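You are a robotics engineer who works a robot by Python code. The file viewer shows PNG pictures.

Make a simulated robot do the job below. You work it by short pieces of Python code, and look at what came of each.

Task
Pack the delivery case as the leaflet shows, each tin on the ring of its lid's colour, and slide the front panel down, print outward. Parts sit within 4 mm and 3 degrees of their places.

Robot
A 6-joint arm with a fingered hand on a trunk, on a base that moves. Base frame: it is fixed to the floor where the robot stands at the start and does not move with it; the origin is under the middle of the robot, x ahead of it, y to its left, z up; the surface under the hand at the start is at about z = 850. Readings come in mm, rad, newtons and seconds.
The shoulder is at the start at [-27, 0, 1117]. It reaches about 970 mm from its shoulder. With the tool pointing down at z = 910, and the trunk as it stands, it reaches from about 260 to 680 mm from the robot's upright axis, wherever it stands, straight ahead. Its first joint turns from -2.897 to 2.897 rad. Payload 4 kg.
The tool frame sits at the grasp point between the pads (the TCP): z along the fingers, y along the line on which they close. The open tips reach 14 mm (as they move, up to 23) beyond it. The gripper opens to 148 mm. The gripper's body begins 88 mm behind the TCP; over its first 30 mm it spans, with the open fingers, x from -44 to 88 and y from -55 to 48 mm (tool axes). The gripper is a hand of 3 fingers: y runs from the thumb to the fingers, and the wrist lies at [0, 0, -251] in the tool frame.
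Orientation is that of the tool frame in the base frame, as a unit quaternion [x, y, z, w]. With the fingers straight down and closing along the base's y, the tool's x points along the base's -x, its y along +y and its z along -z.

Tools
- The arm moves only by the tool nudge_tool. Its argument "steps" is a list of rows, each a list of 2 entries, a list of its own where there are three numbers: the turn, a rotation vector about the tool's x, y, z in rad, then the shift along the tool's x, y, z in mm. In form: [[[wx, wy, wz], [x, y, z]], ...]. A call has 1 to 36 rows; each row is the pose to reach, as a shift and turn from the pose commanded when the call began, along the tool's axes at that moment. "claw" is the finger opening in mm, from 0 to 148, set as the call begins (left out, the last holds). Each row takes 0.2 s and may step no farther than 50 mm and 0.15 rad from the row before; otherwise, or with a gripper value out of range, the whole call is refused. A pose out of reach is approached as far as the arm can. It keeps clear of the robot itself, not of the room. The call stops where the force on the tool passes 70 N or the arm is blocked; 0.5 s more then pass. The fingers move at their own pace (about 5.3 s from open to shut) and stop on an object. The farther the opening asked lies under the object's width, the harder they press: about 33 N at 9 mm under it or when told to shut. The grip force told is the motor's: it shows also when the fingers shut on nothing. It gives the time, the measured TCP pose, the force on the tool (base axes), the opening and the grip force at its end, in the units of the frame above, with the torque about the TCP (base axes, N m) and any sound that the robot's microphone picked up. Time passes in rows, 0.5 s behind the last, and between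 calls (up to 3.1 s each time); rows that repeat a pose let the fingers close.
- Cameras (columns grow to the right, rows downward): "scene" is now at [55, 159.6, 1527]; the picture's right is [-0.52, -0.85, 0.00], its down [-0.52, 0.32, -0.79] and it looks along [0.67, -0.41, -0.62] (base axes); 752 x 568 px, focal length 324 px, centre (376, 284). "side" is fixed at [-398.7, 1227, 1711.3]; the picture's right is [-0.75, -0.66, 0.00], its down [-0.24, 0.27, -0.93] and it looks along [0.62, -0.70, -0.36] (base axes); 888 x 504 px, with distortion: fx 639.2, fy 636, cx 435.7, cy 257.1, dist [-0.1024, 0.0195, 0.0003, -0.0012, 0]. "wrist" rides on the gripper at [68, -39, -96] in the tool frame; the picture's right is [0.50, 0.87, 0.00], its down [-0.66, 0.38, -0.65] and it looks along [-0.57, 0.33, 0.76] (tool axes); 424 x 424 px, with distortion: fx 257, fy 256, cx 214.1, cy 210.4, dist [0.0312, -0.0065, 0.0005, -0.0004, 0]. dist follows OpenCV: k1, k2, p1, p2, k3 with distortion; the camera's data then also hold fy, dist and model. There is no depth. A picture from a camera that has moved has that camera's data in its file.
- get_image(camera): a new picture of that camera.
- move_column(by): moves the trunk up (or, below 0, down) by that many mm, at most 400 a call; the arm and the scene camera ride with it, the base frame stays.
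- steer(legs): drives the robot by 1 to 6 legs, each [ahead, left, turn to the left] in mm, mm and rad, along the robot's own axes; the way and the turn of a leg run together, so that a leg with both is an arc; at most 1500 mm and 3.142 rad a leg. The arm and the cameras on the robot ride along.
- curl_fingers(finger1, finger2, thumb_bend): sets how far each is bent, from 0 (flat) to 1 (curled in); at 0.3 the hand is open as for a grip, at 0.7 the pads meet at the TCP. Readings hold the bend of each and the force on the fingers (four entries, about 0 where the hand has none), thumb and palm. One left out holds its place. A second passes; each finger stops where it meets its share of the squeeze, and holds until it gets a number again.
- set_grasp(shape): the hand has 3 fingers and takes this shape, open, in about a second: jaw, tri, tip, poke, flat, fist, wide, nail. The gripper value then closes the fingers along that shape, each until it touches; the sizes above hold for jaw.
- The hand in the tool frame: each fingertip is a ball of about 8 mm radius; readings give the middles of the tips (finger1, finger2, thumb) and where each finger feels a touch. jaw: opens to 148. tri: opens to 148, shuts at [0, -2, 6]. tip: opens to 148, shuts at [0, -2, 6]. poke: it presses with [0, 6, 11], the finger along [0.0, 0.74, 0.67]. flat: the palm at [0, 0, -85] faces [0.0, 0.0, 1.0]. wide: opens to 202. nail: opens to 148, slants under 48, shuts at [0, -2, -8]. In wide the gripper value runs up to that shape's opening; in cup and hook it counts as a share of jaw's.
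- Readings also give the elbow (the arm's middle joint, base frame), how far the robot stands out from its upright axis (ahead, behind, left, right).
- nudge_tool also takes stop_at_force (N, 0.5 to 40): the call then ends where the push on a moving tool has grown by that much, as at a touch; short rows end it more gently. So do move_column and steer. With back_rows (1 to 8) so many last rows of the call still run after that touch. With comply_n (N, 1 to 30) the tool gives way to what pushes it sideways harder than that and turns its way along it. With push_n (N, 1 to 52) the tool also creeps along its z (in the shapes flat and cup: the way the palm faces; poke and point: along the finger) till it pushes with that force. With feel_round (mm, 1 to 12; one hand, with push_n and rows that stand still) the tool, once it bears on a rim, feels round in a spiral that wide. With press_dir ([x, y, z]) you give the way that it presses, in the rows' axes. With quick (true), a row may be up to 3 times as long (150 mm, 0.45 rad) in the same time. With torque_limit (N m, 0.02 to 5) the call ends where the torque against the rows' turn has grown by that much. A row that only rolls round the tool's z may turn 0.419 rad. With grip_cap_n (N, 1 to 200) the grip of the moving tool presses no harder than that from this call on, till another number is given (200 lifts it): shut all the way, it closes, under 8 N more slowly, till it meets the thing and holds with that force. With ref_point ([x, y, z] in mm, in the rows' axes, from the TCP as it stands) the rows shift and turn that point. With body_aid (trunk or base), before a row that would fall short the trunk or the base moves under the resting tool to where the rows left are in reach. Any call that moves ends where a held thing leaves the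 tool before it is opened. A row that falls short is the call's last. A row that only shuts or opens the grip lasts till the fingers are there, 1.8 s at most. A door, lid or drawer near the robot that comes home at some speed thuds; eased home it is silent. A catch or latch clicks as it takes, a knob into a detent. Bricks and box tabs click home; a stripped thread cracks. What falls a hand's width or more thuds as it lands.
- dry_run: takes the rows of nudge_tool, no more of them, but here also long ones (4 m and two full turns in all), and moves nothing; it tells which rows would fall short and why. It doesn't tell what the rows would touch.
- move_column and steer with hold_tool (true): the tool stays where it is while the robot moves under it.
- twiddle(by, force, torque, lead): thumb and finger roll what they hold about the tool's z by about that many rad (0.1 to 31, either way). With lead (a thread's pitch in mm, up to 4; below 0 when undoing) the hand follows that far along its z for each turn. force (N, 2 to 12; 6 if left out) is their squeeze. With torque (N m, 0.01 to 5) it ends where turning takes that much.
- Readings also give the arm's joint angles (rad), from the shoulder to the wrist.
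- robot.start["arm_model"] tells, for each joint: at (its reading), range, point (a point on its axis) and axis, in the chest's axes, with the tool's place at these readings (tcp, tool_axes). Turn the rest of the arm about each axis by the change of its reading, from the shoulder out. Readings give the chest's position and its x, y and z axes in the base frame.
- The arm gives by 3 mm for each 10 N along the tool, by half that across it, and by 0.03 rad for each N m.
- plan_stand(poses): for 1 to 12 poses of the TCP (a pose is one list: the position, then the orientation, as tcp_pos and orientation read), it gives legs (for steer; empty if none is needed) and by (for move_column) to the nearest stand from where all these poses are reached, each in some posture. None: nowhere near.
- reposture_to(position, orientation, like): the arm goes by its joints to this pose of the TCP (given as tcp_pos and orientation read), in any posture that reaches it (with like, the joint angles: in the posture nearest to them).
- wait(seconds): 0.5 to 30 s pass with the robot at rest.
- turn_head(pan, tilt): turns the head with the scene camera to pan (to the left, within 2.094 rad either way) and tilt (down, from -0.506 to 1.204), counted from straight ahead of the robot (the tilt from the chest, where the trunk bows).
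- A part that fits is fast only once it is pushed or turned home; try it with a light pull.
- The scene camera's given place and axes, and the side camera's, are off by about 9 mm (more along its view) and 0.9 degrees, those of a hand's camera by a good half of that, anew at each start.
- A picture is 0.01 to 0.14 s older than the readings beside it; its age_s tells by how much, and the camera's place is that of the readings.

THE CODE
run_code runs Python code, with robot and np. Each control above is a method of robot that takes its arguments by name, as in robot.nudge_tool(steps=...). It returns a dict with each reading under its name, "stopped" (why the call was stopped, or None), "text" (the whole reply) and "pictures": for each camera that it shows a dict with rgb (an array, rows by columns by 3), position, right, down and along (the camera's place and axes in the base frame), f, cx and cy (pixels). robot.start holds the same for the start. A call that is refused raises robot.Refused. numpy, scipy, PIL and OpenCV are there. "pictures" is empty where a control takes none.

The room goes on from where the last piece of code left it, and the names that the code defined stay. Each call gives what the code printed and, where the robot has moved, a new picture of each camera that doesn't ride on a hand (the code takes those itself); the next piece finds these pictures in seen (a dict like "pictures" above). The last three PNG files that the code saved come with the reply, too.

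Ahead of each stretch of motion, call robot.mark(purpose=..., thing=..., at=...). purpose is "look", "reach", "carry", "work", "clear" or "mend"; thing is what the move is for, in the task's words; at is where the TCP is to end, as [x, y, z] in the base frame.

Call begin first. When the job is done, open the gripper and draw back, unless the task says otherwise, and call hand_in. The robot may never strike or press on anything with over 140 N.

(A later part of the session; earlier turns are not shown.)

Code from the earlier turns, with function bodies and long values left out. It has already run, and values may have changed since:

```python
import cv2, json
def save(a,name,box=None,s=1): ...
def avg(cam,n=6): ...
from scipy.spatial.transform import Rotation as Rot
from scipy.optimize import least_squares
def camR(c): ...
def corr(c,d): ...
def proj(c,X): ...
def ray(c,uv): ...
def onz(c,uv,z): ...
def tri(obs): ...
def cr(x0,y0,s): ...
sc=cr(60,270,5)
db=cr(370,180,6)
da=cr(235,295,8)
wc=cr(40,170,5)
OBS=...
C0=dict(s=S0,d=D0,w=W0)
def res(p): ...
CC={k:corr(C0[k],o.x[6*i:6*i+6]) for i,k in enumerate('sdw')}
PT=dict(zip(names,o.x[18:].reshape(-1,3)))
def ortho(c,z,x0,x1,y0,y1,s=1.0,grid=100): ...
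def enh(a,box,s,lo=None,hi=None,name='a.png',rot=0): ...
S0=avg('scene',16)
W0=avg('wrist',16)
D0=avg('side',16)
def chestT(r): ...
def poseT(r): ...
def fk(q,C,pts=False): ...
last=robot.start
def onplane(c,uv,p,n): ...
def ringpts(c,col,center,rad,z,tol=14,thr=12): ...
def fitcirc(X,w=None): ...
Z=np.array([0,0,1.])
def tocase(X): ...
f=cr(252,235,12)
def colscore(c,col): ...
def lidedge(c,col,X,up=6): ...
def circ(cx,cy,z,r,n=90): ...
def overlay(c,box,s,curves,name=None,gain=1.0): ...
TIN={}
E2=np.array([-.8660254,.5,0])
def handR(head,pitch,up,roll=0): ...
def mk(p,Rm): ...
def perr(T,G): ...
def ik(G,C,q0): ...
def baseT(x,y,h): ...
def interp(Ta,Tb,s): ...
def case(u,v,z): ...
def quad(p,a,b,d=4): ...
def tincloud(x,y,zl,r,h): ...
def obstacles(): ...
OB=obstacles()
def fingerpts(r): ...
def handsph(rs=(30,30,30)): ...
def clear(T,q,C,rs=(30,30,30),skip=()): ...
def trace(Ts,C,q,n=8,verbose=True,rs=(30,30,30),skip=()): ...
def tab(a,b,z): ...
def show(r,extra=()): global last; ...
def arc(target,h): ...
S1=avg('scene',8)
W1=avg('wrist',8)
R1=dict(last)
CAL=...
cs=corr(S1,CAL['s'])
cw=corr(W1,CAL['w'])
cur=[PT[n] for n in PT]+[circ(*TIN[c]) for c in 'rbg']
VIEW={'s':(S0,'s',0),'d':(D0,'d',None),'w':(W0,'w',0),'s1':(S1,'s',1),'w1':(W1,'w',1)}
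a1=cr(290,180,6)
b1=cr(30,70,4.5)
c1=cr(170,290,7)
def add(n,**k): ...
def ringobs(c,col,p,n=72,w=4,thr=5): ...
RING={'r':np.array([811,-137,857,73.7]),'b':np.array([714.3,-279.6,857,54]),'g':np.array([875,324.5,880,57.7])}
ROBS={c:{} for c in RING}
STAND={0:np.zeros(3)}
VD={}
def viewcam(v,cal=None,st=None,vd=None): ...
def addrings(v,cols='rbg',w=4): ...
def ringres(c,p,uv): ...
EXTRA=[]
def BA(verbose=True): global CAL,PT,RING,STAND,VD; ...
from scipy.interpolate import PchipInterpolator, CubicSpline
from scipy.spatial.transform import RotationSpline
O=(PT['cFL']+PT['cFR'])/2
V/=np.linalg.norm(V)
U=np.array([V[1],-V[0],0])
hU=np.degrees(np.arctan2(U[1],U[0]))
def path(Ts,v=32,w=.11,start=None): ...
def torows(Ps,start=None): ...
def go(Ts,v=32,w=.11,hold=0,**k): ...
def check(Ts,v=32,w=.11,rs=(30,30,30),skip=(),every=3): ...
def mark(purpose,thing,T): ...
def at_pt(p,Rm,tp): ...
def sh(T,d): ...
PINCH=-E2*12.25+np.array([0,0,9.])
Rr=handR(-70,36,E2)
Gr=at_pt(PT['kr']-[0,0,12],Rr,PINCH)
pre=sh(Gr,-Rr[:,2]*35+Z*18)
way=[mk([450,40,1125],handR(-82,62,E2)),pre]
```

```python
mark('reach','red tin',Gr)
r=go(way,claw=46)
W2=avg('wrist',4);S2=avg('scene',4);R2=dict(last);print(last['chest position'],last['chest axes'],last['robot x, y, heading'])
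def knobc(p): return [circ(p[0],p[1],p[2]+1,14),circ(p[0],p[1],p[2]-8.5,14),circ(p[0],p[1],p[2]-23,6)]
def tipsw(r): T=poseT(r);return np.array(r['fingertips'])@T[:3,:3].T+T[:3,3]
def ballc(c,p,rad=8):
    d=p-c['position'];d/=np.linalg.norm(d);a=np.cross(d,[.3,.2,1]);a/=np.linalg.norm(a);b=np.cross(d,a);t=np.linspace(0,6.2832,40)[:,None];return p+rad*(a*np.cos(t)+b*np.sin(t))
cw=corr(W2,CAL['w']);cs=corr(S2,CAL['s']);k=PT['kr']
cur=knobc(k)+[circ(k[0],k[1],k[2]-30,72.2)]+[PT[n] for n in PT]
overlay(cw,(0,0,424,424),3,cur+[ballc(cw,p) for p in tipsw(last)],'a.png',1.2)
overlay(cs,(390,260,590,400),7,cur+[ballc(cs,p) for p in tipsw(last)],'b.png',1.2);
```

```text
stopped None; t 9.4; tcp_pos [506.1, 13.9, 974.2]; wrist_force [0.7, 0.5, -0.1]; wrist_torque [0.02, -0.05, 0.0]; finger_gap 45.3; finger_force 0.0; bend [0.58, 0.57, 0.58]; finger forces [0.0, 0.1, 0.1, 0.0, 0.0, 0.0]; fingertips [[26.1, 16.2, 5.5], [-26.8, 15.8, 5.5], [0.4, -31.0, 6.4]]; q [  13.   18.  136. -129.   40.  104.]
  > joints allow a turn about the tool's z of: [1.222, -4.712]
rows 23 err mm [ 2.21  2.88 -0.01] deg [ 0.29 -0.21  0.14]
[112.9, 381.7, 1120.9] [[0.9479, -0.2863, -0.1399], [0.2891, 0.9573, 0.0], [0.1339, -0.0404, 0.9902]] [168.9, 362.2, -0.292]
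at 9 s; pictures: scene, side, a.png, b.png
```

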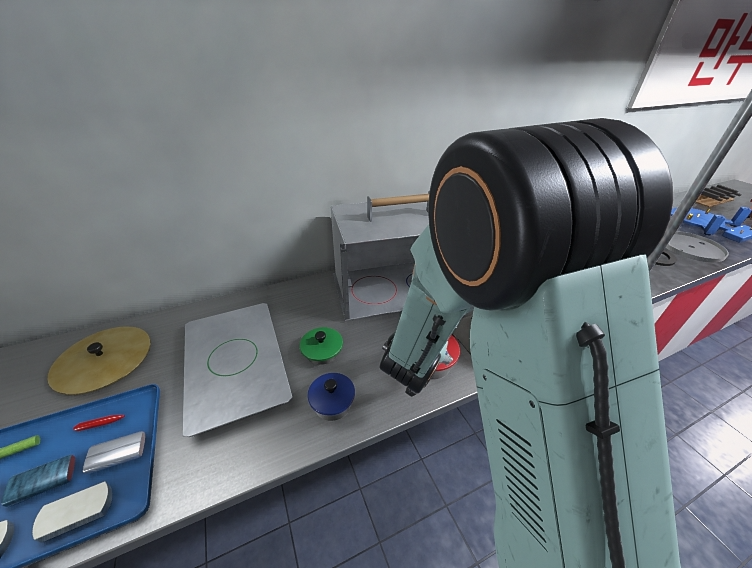

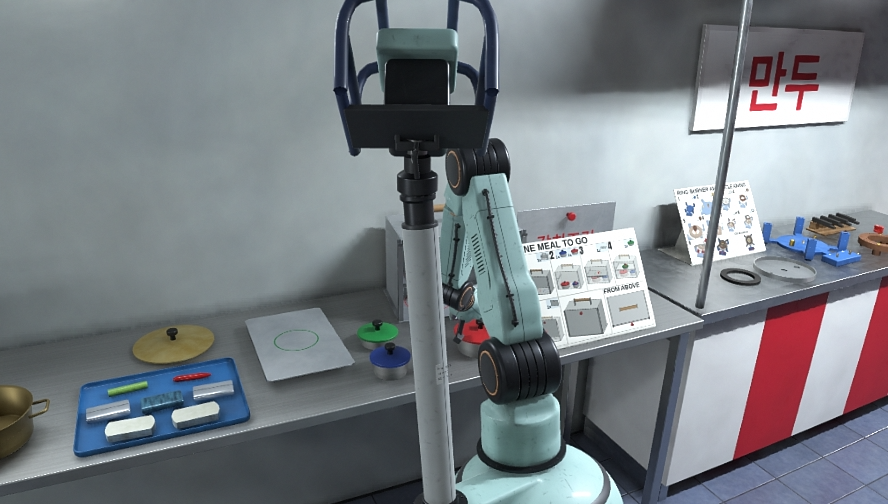

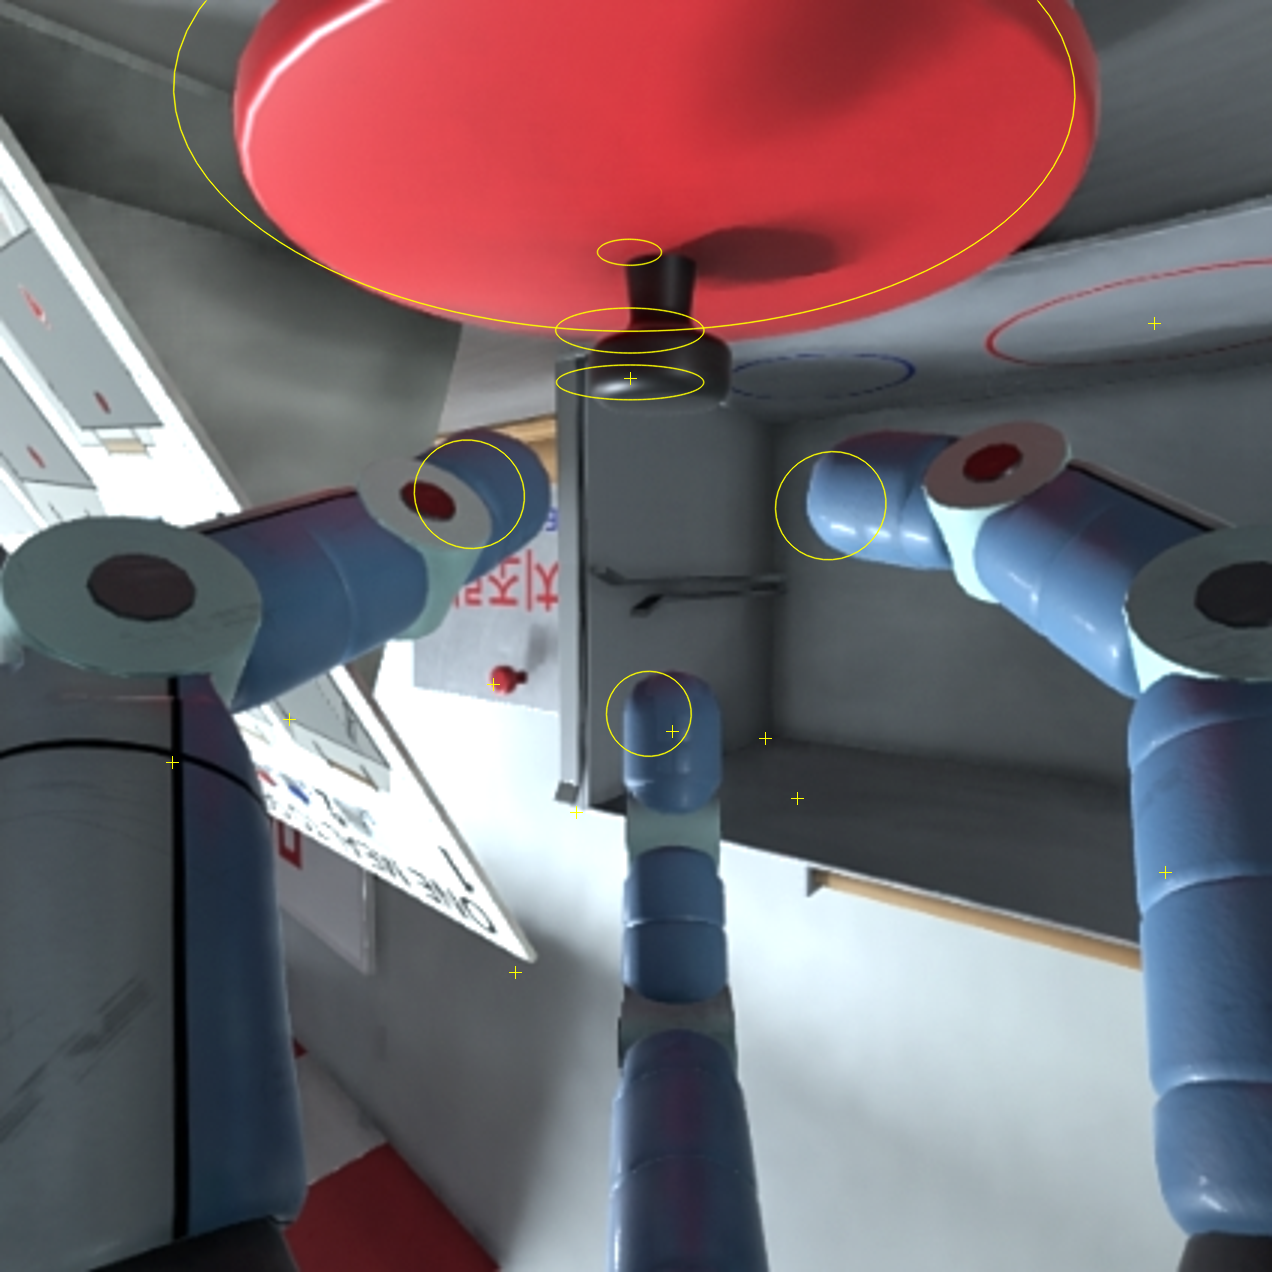

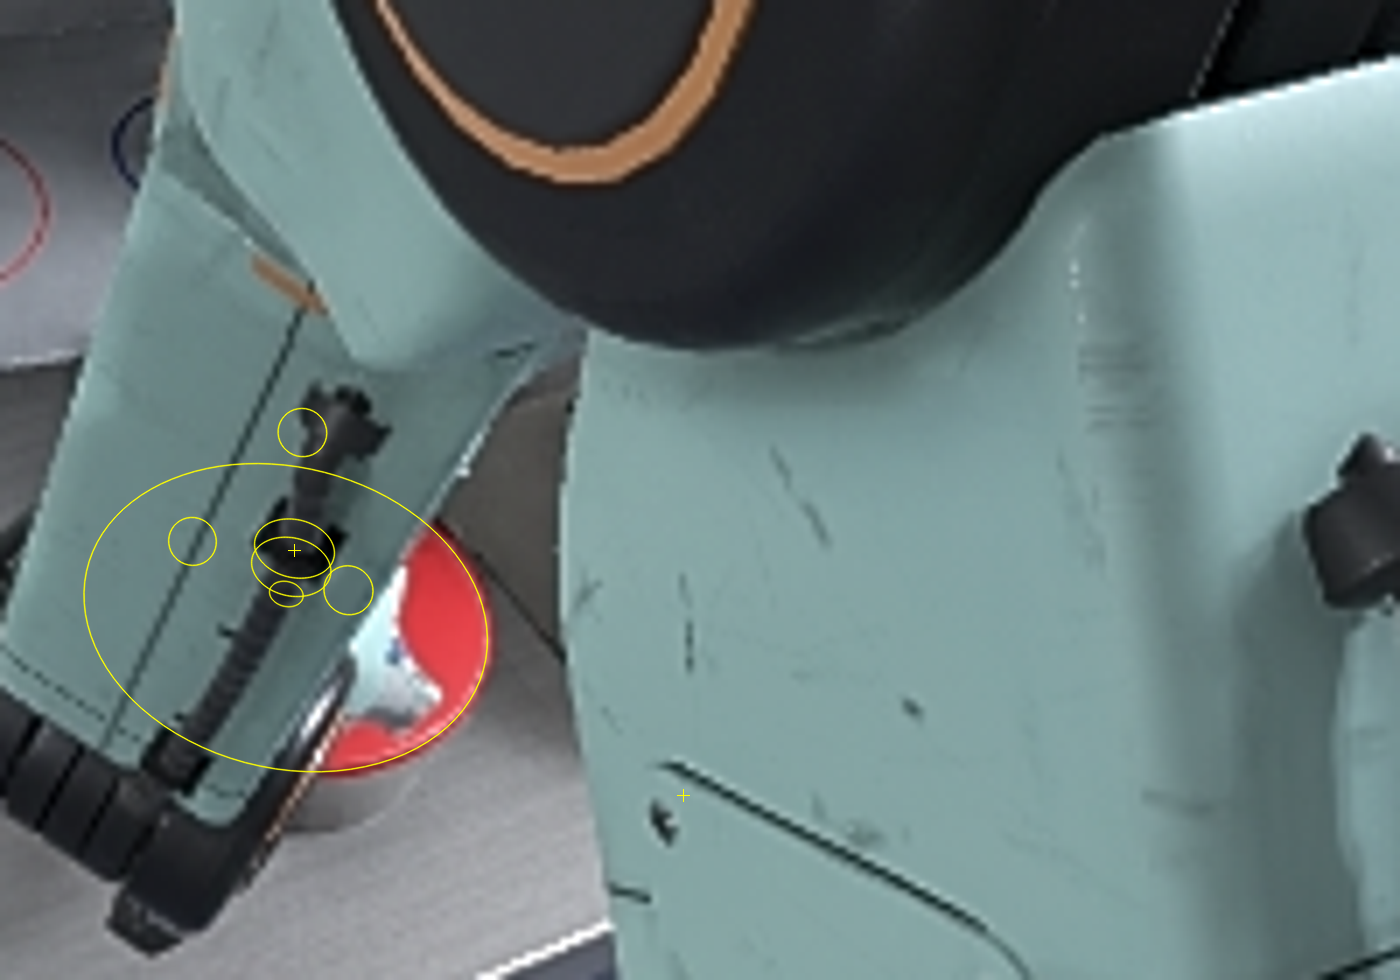

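```python
def camT(c): return mk(c['position'],camR(c))
for rr_,w_ in((robot.start,W0),(R1,W1),(R2,W2)):
    M=np.linalg.inv(poseT(rr_))@camT(w_);print(M[:3,3],np.degrees(Rot.from_matrix(M[:3,:3]).as_rotvec()))
g=robot.get_image(camera='wrist');print(g['text'],g['taken'])
enh(W2['rgb'],(180,75,260,145),14,0,160,'a.png',180)
enh(W2['rgb'],(130,165,280,330),8,20,230,'b.png',180)
```

```text
[ 68.87 -39.15 -96.91] [-37.02 -21.36  57.49]
[ 67.22 -38.79 -95.74] [-37.13 -21.26  57.33]
[ 66.64 -39.63 -95.1 ] [-36.95 -21.52  57.29]
taken
at 9 s; pictures: a.png, b.png
```

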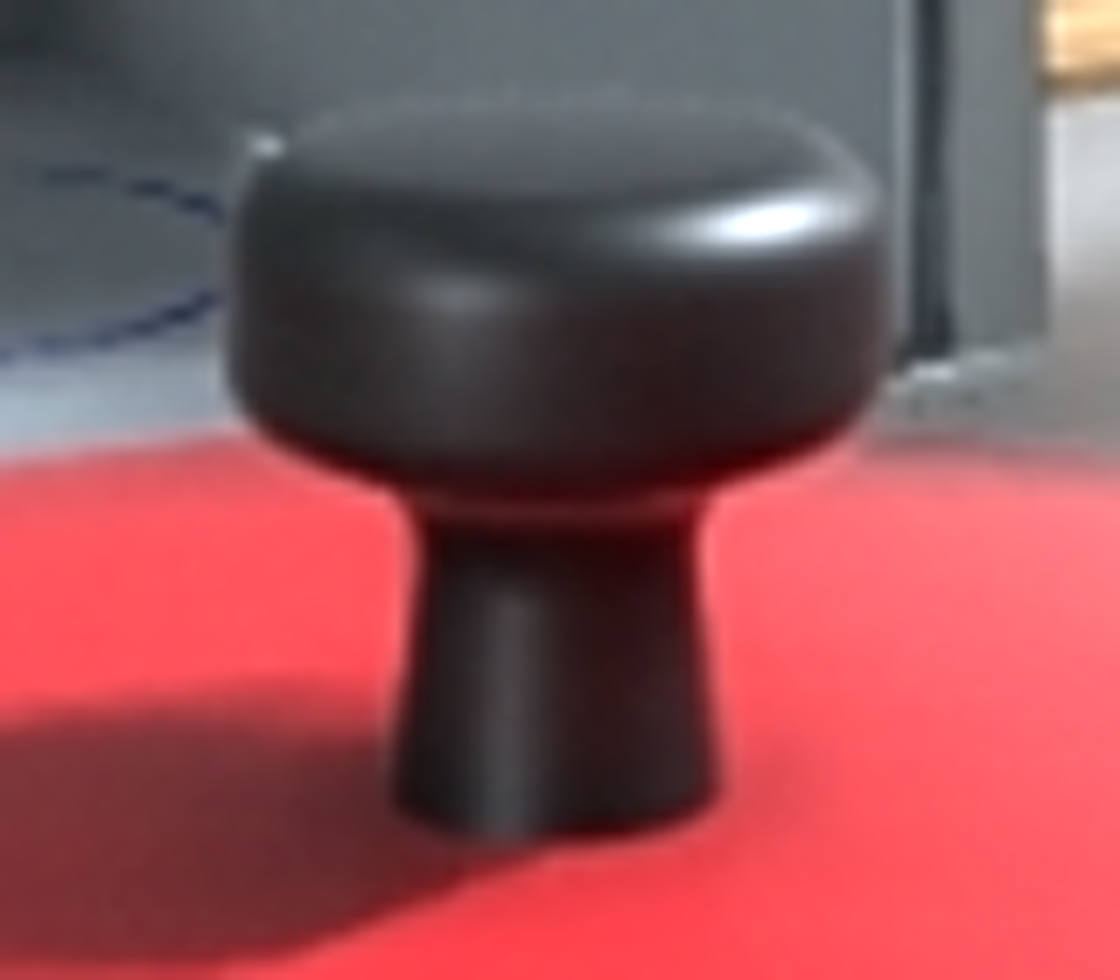

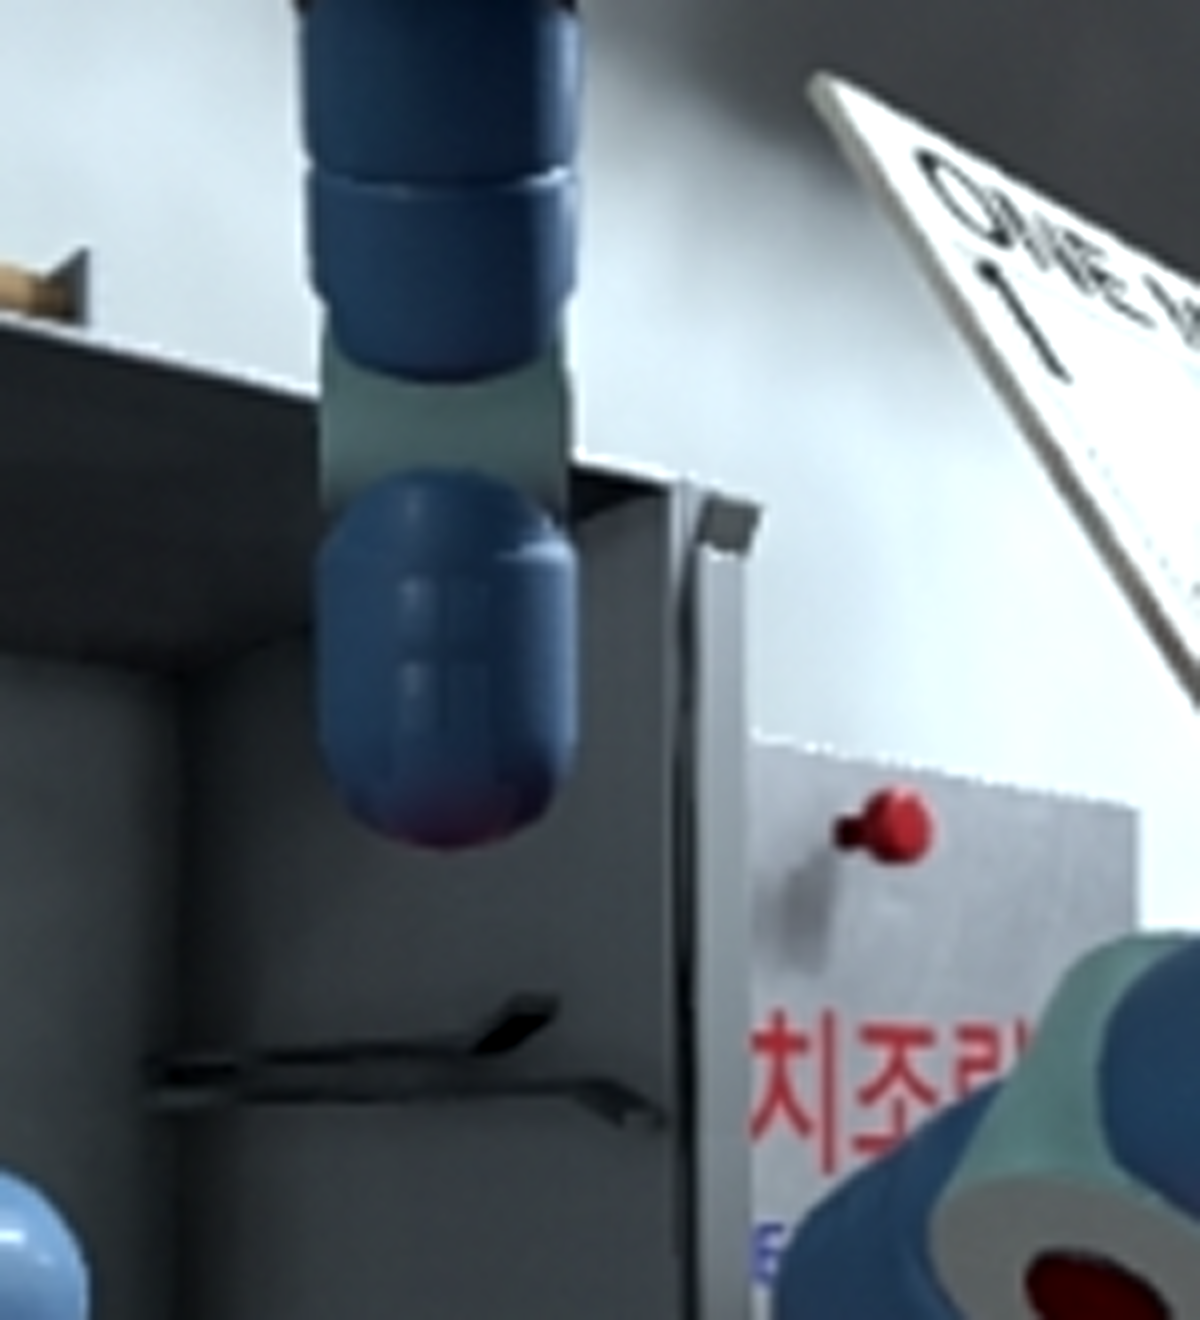

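```python
import inspect
MOUNT=mk([67.8,-39.15,-96],Rot.from_matrix([(np.linalg.inv(poseT(a))@camT(b))[:3,:3] for a,b in((robot.start,W0),(R1,W1),(R2,W2))]).mean().as_matrix())
def toolcam(cal=None,base=None):
    c=dict(W0 if base is None else base);c['position']=MOUNT[:3,3];c['right'],c['down'],c['along']=MOUNT[:3,:3].T;return corr(c,(CAL if cal is None else cal)['w'])
def fuse(w,r):
    T=interp(camT(w),poseT(r)@MOUNT,.5);c=dict(w);c['position']=T[:3,3];c['right'],c['down'],c['along']=T[:3,:3].T;return c
VIEW['w']=(fuse(W0,robot.start),'w',0);VIEW['w1']=(fuse(W1,R1),'w',1);VIEW['w2']=(fuse(W2,R2),'w',1)
def crr(x1,y1,s): return lambda X,Y:(x1-X/s,y1-Y/s)
ka=crr(260,145,14);kb=crr(280,330,8)
add('kr',w2=ka(553,160));add('lTL',w2=kb(822,72));add('cFR',w2=kb(678,480));add('pk',w2=kb(903,826));add('pTR',w2=kb(1140,810),d=db(1475,130))
addrings('w2','rb',8)
def fingerplane(cal,pt,rg):
    c=toolcam(cal);n=np.cross(E2,[0,0,1.]);out=[]
    for uv,dist in(((224.1,240),149),((226.3,163),118),((229.5,420),112)):
        out.append((c['position']+ray(c,uv)[0]*dist)@n/.3)
    out+=list((proj(c,E2*31+[0,0,6])[0]-(224.1,239.5))/1.5)
    return np.array(out)
EXTRA=[fingerplane]
def BA(verbose=True):
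    global CAL,STAND,VD,PT,RING
    ns=[n for n in OBS if len(OBS[n])>1];vs=[v for v in VIEW if VIEW[v][1]!='d'];ss=list(STAND);rs=[c for c in RING if ROBS[c]]
    for n in ns:
        if n not in PT: PT[n]=tri([(viewcam(v),uv) for v,uv in OBS[n].items()])
    x0=np.concatenate([CAL[k] for k in 'sdw']+[STAND[s] for s in ss]+[VD.get(v,np.zeros(6)) for v in vs]+[PT[n] for n in ns]+[RING[c] for c in rs])
    s6=[1,1,1,.002,.002,.002];sc_=np.array(s6*3+[1,1,.002]*len(ss)+s6*len(vs)+[1]*(3*len(ns)+4*len(rs)))
    def un(x):
        i=0;out=[]
        for ks,m in(('sdw',6),(ss,3),(vs,6),(ns,3),(rs,4)):
            out.append({k:x[i+j*m:i+j*m+m] for j,k in enumerate(ks)});i+=m*len(ks)
        return out
    byv={v:[n for n in ns if v in OBS[n]] for v in VIEW}
    def res(y):
        cal,st,vd,pt,rg=un(x0+y*sc_);r=[]
        for v in VIEW:
            c=viewcam(v,cal,st,vd)
            if byv[v]: r.append(((proj(c,[pt[n] for n in byv[v]])-[OBS[n][v] for n in byv[v]])/.45).ravel())
            for col in rs:
                if v in ROBS[col]: r.append(ringres(c,rg[col],ROBS[col][v])/.6)
        for k,sg in zip('sdw',(1,1,.55)): r.append(cal[k]/np.array([5,5,7,.012,.012,.012])/sg)
        for s in ss: r.append(st[s]/[1,1,.002])
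        for v in vs: r.append(vd[v]/[.6,.6,.6,.0015,.0015,.0015])
        zt=np.array([pt[n][2] for n in('cBL','cBR','cFL','cFR','hL','hR')]);r.append((zt-zt.mean())/1.);r.append([(rg['r'][2]-rg['b'][2])/.2])
        for fn in EXTRA: r.append(fn(cal,pt,rg))
        return np.concatenate(r)
    o=least_squares(res,np.zeros(len(x0)),loss='soft_l1',max_nfev=25)
    CAL,STAND,VD,pt,rg=un(x0+o.x*sc_);PT.update(pt);RING.update(rg)
    print('\ncost',o.cost,len(o.fun))
    for k in CAL: print(k,CAL[k]*[1,1,1,57.3,57.3,57.3])
    print({s:STAND[s]*[1,1,57.3] for s in STAND});print(RING);print({v:VD[v]*[1,1,1,57.3,57.3,57.3] for v in vs[-3:]})
    for n in ns:
        if verbose is True or n in verbose: print(n,PT[n],tocase(PT[n])[0],'%.1f'%max(np.linalg.norm(proj(viewcam(v),PT[n])[0]-uv) for v,uv in OBS[n].items()))
BA()
cw=viewcam('w2');k=PT['kr'];d=k-cw['position'];d[2]=0;d/=np.linalg.norm(d)
X=onplane(cw,[ka(553,148),ka(228,380),ka(893,360),ka(238,200),ka(885,200),ka(390,795),ka(722,785),(234/3,110/3),(1099/3,110/3)],k,d)-k
print(np.c_[X@np.cross(Z,d),X[:,2]])
overlay(cw,(0,0,424,424),3,knobc(k)+[circ(k[0],k[1],k[2]-30,71)]+[PT[n] for n in PT]+[ballc(cw,p) for p in tipsw(last)],'a.png',1.2);
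```

```text
w2 r 25 | w2 b 3 | 
cost 45.38409320353982 1007
s [ 9.62 -7.02  7.14  0.14  0.81 -0.33]
d [ 3.85  1.3  -0.14 -0.07  0.63 -0.1 ]
w [-5.65 -1.29  2.57 -0.4   0.09 -0.1 ]
{0: array([ 0.21, -0.17, -0.04])}
{'r': array([ 813.05, -141.  ,  857.25,   73.21]), 'b': array([ 717.43, -282.24,  857.23,   53.62]), 'g': array([879.1 , 321.  , 879.74,  57.8 ])}
{'s1': array([ 0.02, -0.1 ,  0.05,  0.  , -0.01,  0.01]), 'w1': array([ 0.21,  0.32, -0.02, -0.08,  0.08,  0.03]), 'w2': array([-0.27, -0.2 , -0.03, -0.02, -0.02, -0.03])}
cBL [ 971.76 -118.5  1109.24] [ 235.72  179.11 1109.24] 0.2
cBR [ 772.09 -423.08 1108.99] [ 237.4  -185.09 1108.99] 0.7
cFL [ 779.82    9.7  1109.28] [   4.92  180.03 1109.28] 0.5
cFR [ 577.21 -294.64 1109.24] [   4.01 -185.58 1109.24] 0.3
kg [745.05 144.42 912.41] [-98.46 273.16 912.41] 0.6
kb [608.48 232.83 927.32] [-261.13  271.48  927.32] 0.4
kr [515.81 -20.37 934.44] [-198.61    9.21  934.44] 1.0
lTL [ 514.86 -147.47 1114.93] [-129.23  -97.3  1114.93] 0.7
lTR [ 334.02 -533.42 1112.59] [ -66.93 -518.94 1112.59] 0.1
lBL [379.23 -81.83 853.92] [-278.56 -117.44  853.92] 0.7
pTL [ 702.59 -453.35 1103.68] [ 196.16 -248.69 1103.68] 0.2
pk [ 582.41 -602.05 1078.16] [ 178.05 -439.03 1078.16] 0.1
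sNL [767.08 494.06 876.85] [-273.12  576.85  876.85] 1.1
sFR [989.39 147.87 879.8 ] [103.37 410.93 879.8 ] 0.2
flBL [ 970.96 -120.68  856.69] [236.27 176.85 856.69] 0.2
flFL [781.51  23.39 853.88] [ -1.23 192.38 853.88] 0.5
hL [ 811.04 -122.75 1110.8 ] [ 104.07   86.84 1110.8 ] 0.4
hR [ 711.28 -275.37 1109.92] [ 105.15  -95.49 1109.92] 0.3
sNR [676.97 290.21 875.72] [-235.71  357.14  875.72] 1.6
sFL [1082.68  350.39  879.18] [ 69.35 631.3  879.18] 0.4
railL [779.43   1.96 969.5 ] [  8.86 173.36 969.5 ] 0.4
rampL [801.69 -11.26 976.42] [ 34.73 174.63 976.42] 0.1
upL [809.34 -18.48 997.06] [ 45.09 172.84 997.06] 0.7
pTR [ 512.28 -778.21 1106.42] [ 216.84 -624.62 1106.42] 0.1
[[  0.1    0.66]
 [ 13.71  -8.73]
 [-14.22  -8.16]
 [ 13.37  -1.38]
 [-13.95  -1.59]
 [  6.85 -25.47]
 [ -6.93 -25.23]
 [-81.35 -54.14]
 [ 81.29 -51.59]]
at 9 s; pictures: a.png
```

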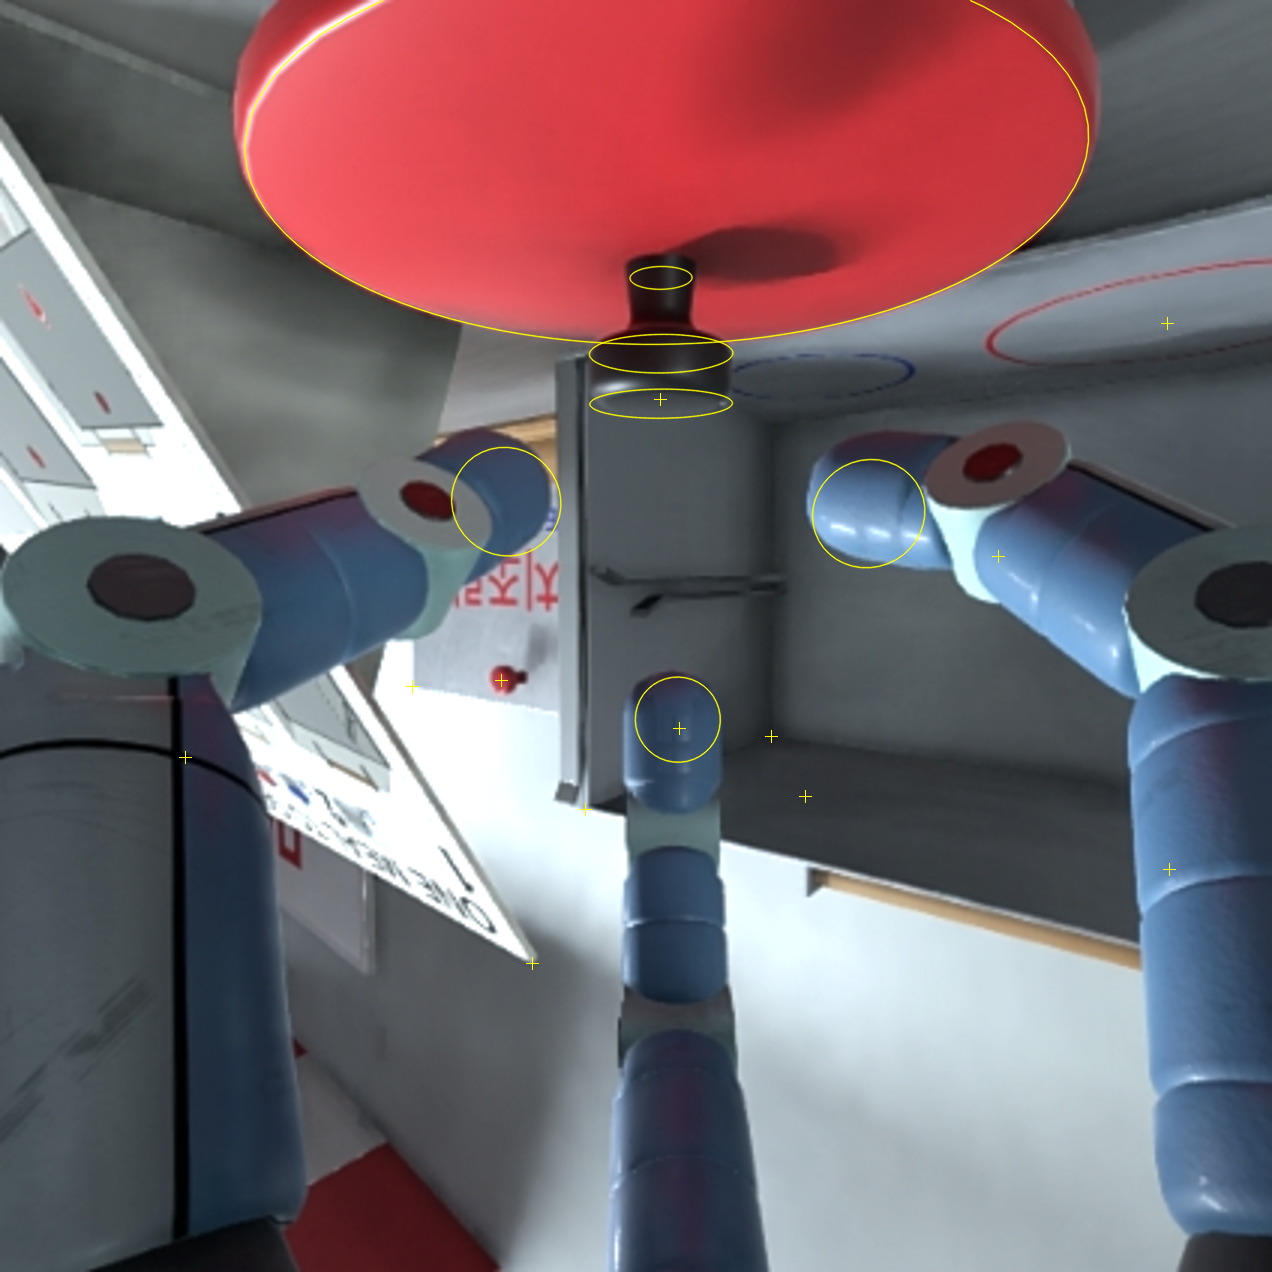

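```python
def setcase():
    global O,U,V,hU,OB
    O=(PT['cFL']+PT['cFR'])/2;O[2]=0
    V=PT['cFL']-PT['cFR']+PT['cBL']-PT['cBR']+np.cross(Z,PT['cBL']+PT['cBR']-PT['cFL']-PT['cFR']);V[2]=0;V/=np.linalg.norm(V);U=np.array([V[1],-V[0],0]);hU=np.degrees(np.arctan2(U[1],U[0]));print(O,hU)
    OB=obstacles()
for c_ in 'rbg': TIN[c_][:3]=PT['k'+c_]-[0,0,31.5]
setcase()
def look(n=4):
    global Wn,cw
    Wn=avg('wrist',n);Wn['raw']=camT(Wn);Wn=fuse(Wn,last);Wn['r']=dict(last);cw=corr(Wn,CAL['w']);return Wn
def here(): return camT(Wn)@np.linalg.inv(MOUNT)
def setlast(T): last['tcp_pos']=T[:3,3].tolist();last['orientation']=Rot.from_matrix(T[:3,:3]).as_quat().tolist()
look();setlast(here())
PINCH=-E2*12.25+np.array([0,0,6.])
Gr=at_pt(PT['kr']-[0,0,12.5],Rr,PINCH)
mark('reach','red tin',Gr)
r=go([Gr],v=12,hold=1)
W3=look();k=PT['kr']
def knobc(p): return [circ(p[0],p[1],p[2]-1.5,14),circ(p[0],p[1],p[2]-8.5,14),circ(p[0],p[1],p[2]-25.4,6.9)]
def up(im,name): save(np.ascontiguousarray(im[::-1,::-1]),name)
up(overlay(cw,(0,0,424,424),3,knobc(k)+[circ(k[0],k[1],k[2]-30,71)]+[ballc(cw,p) for p in tipsw(last)],None,1.2),'a.png');print(tipsw(last)-k,perr(here(),Gr))
```

```text
[ 678.52 -142.47    0.  ] -33.49426477750822
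stopped None; t 11.2; tcp_pos [517.2, -23.2, 936.5]; wrist_force [0.9, -0.2, -0.3]; wrist_torque [-0.01, -0.02, 0.01]; finger_gap 45.5; finger_force 0.1; bend [0.58, 0.57, 0.58]; finger forces [0.0, 0.0, 0.0, 0.0, 0.0, 0.1]; fingertips [[26.1, 16.2, 5.5], [-26.8, 15.8, 5.5], [0.4, -31.0, 6.4]]; q [  17.   26.  131. -135.   41.  109.]
  > joints allow a turn about the tool's z of: [1.047, -4.887]
rows 8 err mm [ 0.59 -0.63  1.13] deg [-0.23  0.21 -0.07]
[[ 25.4   10.17 -13.04]
 [  9.49 -24.02  24.06]
 [-25.13  -8.09 -14.4 ]] [ 0.82 -1.36  0.9  -1.03  1.26 -0.02]
at 11 s; pictures: scene, side, a.png
```

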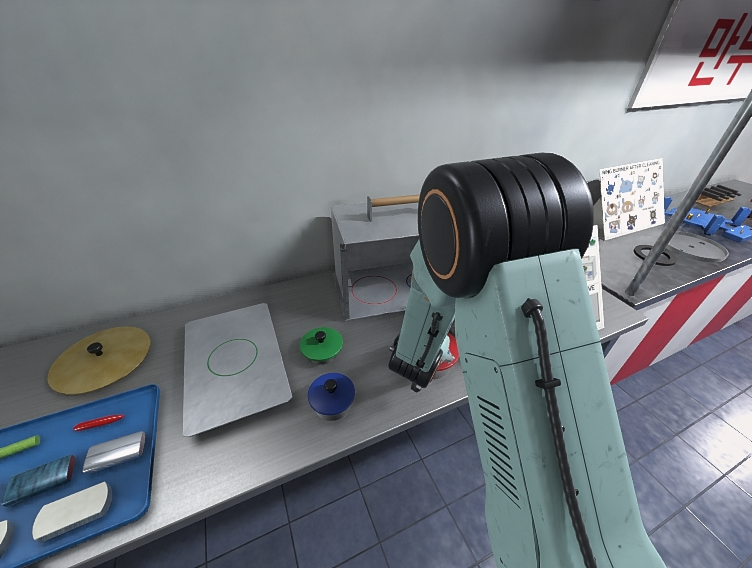

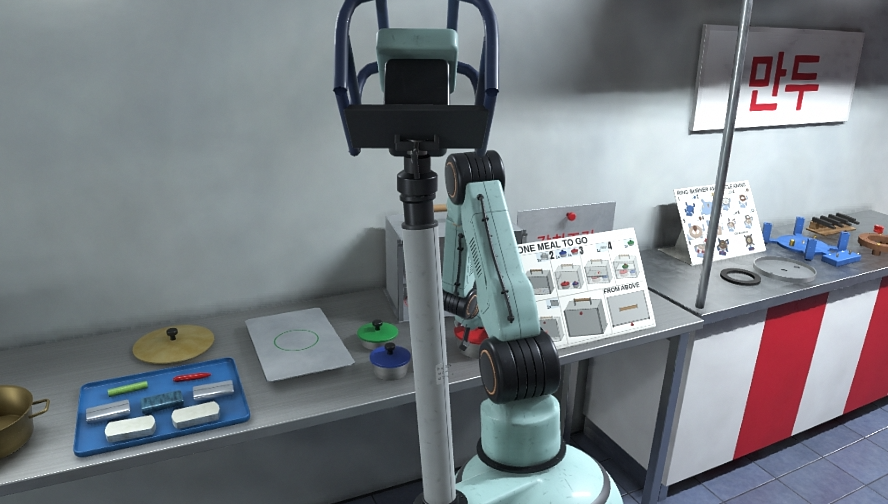

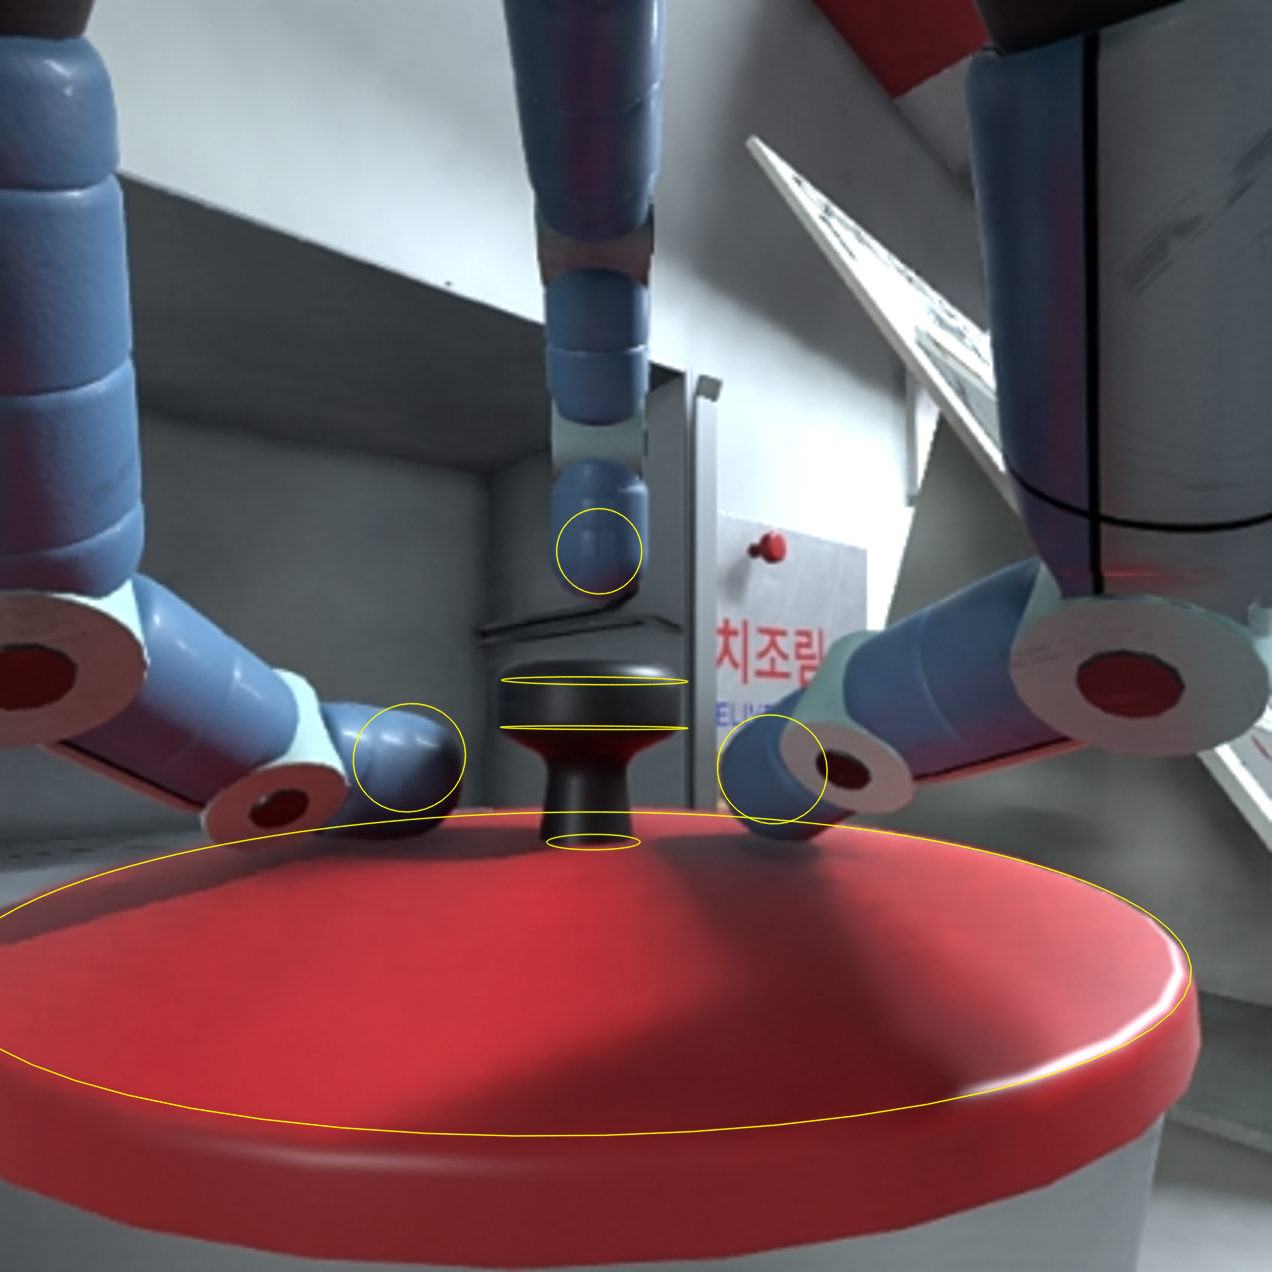

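```python
Z0=[[0,0,0],[0,0,0]]
r=robot.nudge_tool(steps=[Z0],claw=0,grip_cap_n=20);show(r)
look();up(overlay(cw,(0,0,424,424),3,knobc(k)+[circ(k[0],k[1],k[2]-30,71)]+[ballc(cw,p) for p in tipsw(last)],None,1.2),'a.png');print(tipsw(last)-k)
```

```text
stopped None; t 13.3; tcp_pos [517.4, -23.7, 936.0]; wrist_force [1.2, -0.9, -0.7]; wrist_torque [-0.06, -0.02, -0.03]; finger_gap 23.3; finger_force 13.7; bend [0.64, 0.7, 0.63]; finger forces [11.4, 12.2, 0.0, 0.1, 10.7, 0.1]; fingertips [[17.8, 10.3, 4.7], [-7.9, 4.7, 5.8], [0.4, -20.3, 5.9]]; q [  17.   26.  131. -136.   41.  109.]
  > mean force: [0.17, -0.31, 0.19]
  > touch: [[14.2, 7.0, 3.8], [-4.0, 1.7, 6.0], [-0.1, -15.1, 3.4]]
  > joints allow a turn about the tool's z of: [1.047, -4.887]
[[ 17.53   4.83  -9.58]
 [  5.17 -12.76   5.62]
 [-15.25  -8.02 -10.33]]
at 13 s; pictures: scene, side, a.png
```

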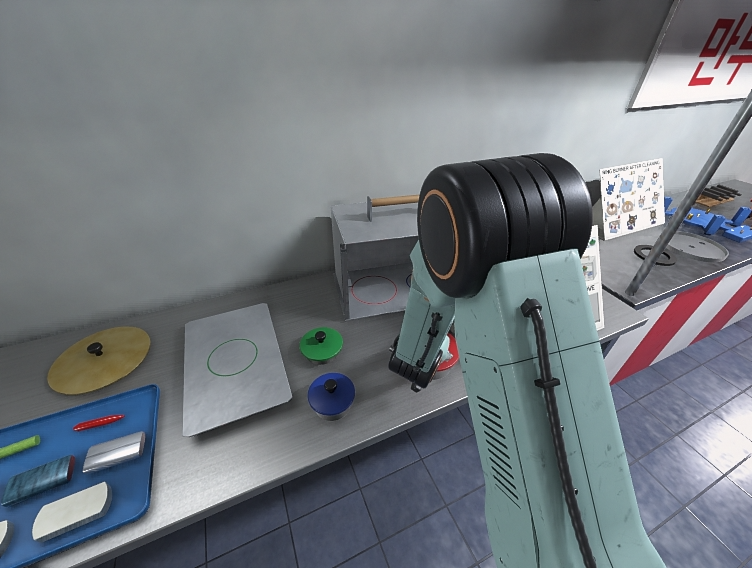

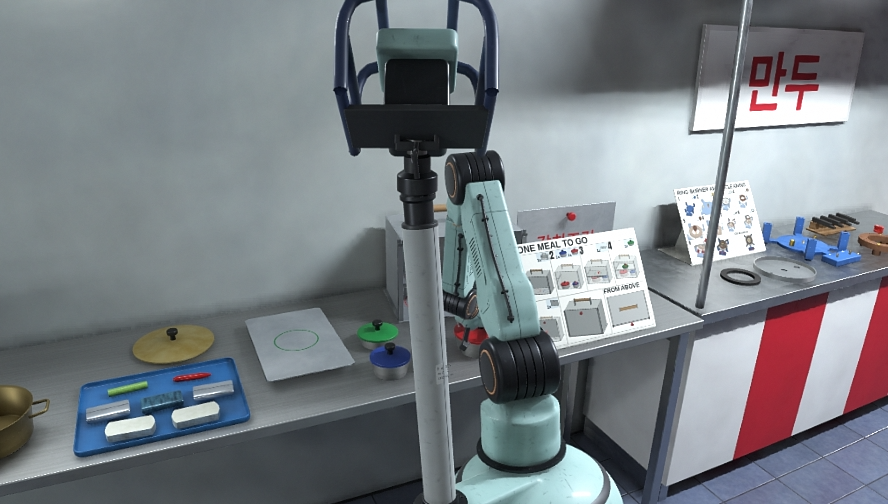

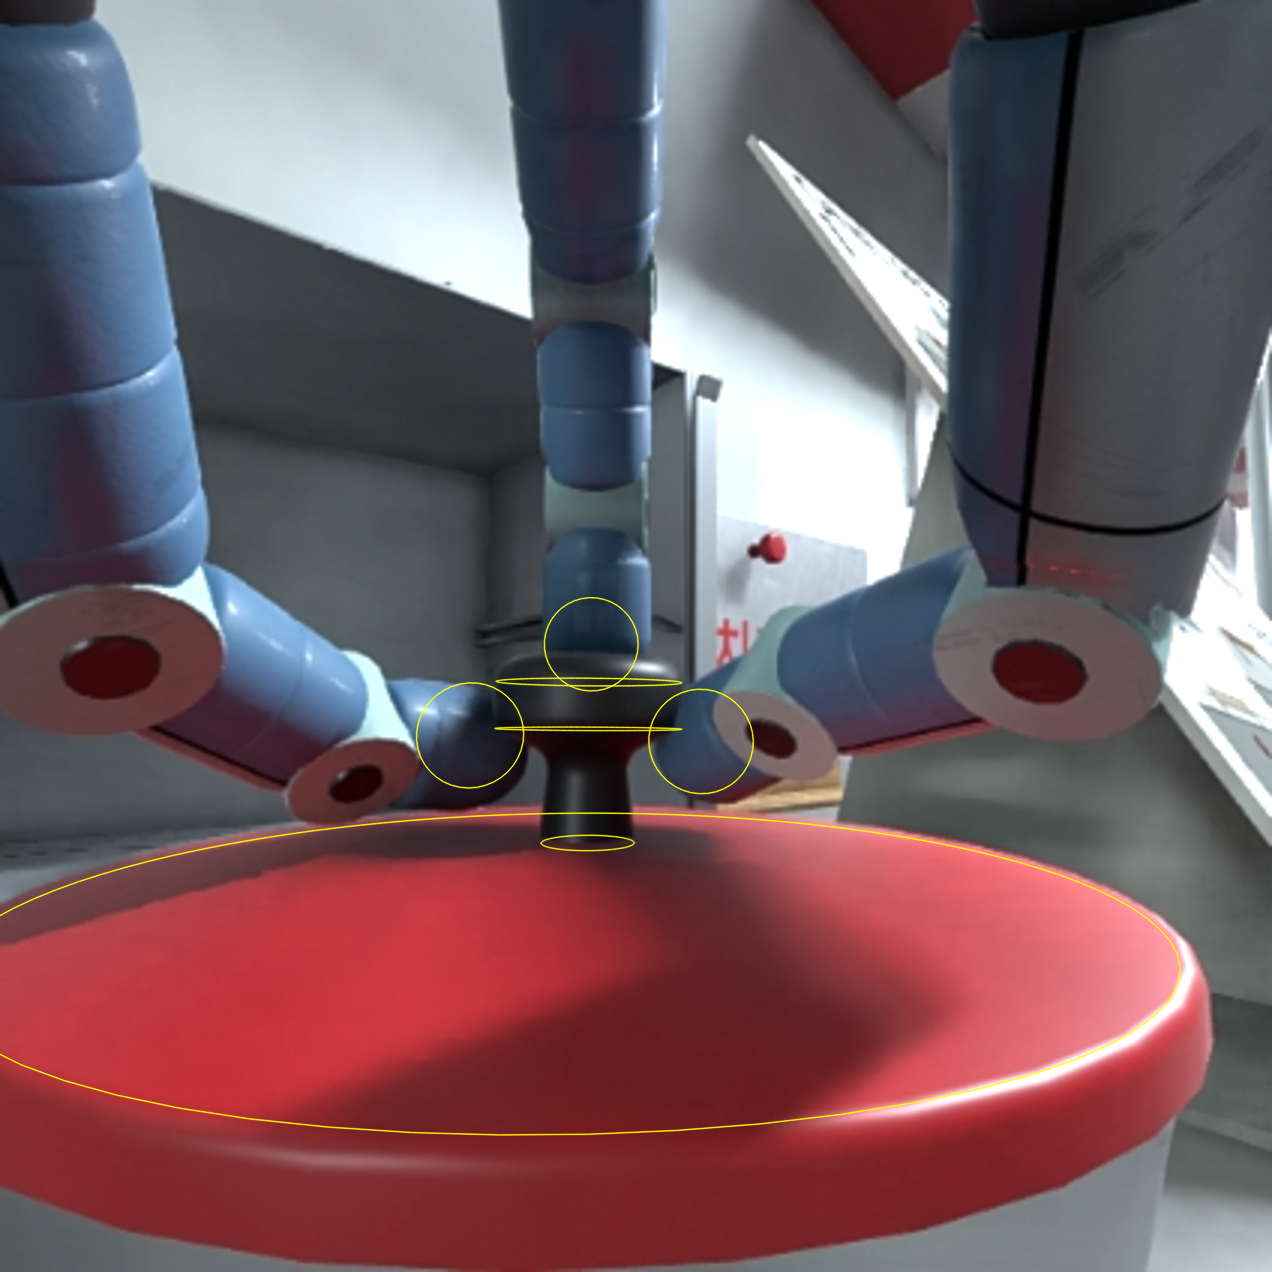

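```python
W4=Wn;Tg=here();setlast(Tg)
mark('carry','red tin',sh(Tg,np.r_[RING['r'][:2]-k[:2],4]))
r=go([sh(Tg,[0,0,16])],v=8,hold=2)
W5=look()
def tincur(T,rl=71,h=81,rb=62):
    cs_=knobc([0,0,0])+[circ(0,0,-30,rl),circ(0,0,-36,rl+.7),circ(0,0,-h,rb)]
    return [c@T[:3,:3].T+T[:3,3] for c in cs_]
INH=np.linalg.inv(Tg)@mk(k,np.eye(3))
up(overlay(cw,(0,0,424,424),3,tincur(here()@INH),None,1.2),'a.png')
```

```text
stopped None; t 14.6; tcp_pos [515.7, -23.3, 952.1]; wrist_force [0.6, -0.1, -6.2]; wrist_torque [-0.03, 0.03, -0.01]; finger_gap 22.4; finger_force 20.4; bend [0.64, 0.7, 0.63]; finger forces [15.2, 15.1, 0.0, 0.0, 16.1, 0.0]; fingertips [[17.7, 8.6, 4.9], [-7.0, 4.6, 4.1], [0.4, -20.3, 5.9]]; q [  17.   24.  131. -134.   39.  106.]
  > mean force: [0.49, -0.16, -5.81]
  > touch: [[14.1, 7.9, 2.0], [-3.2, 2.0, 6.2], [0.0, -14.9, 3.3]]
  > joints allow a turn about the tool's z of: [1.047, -4.887]
rows 6 err mm [-0.81  0.66 -0.35] deg [-0.02  0.06  0.  ]
at 15 s; pictures: scene, side, a.png
```

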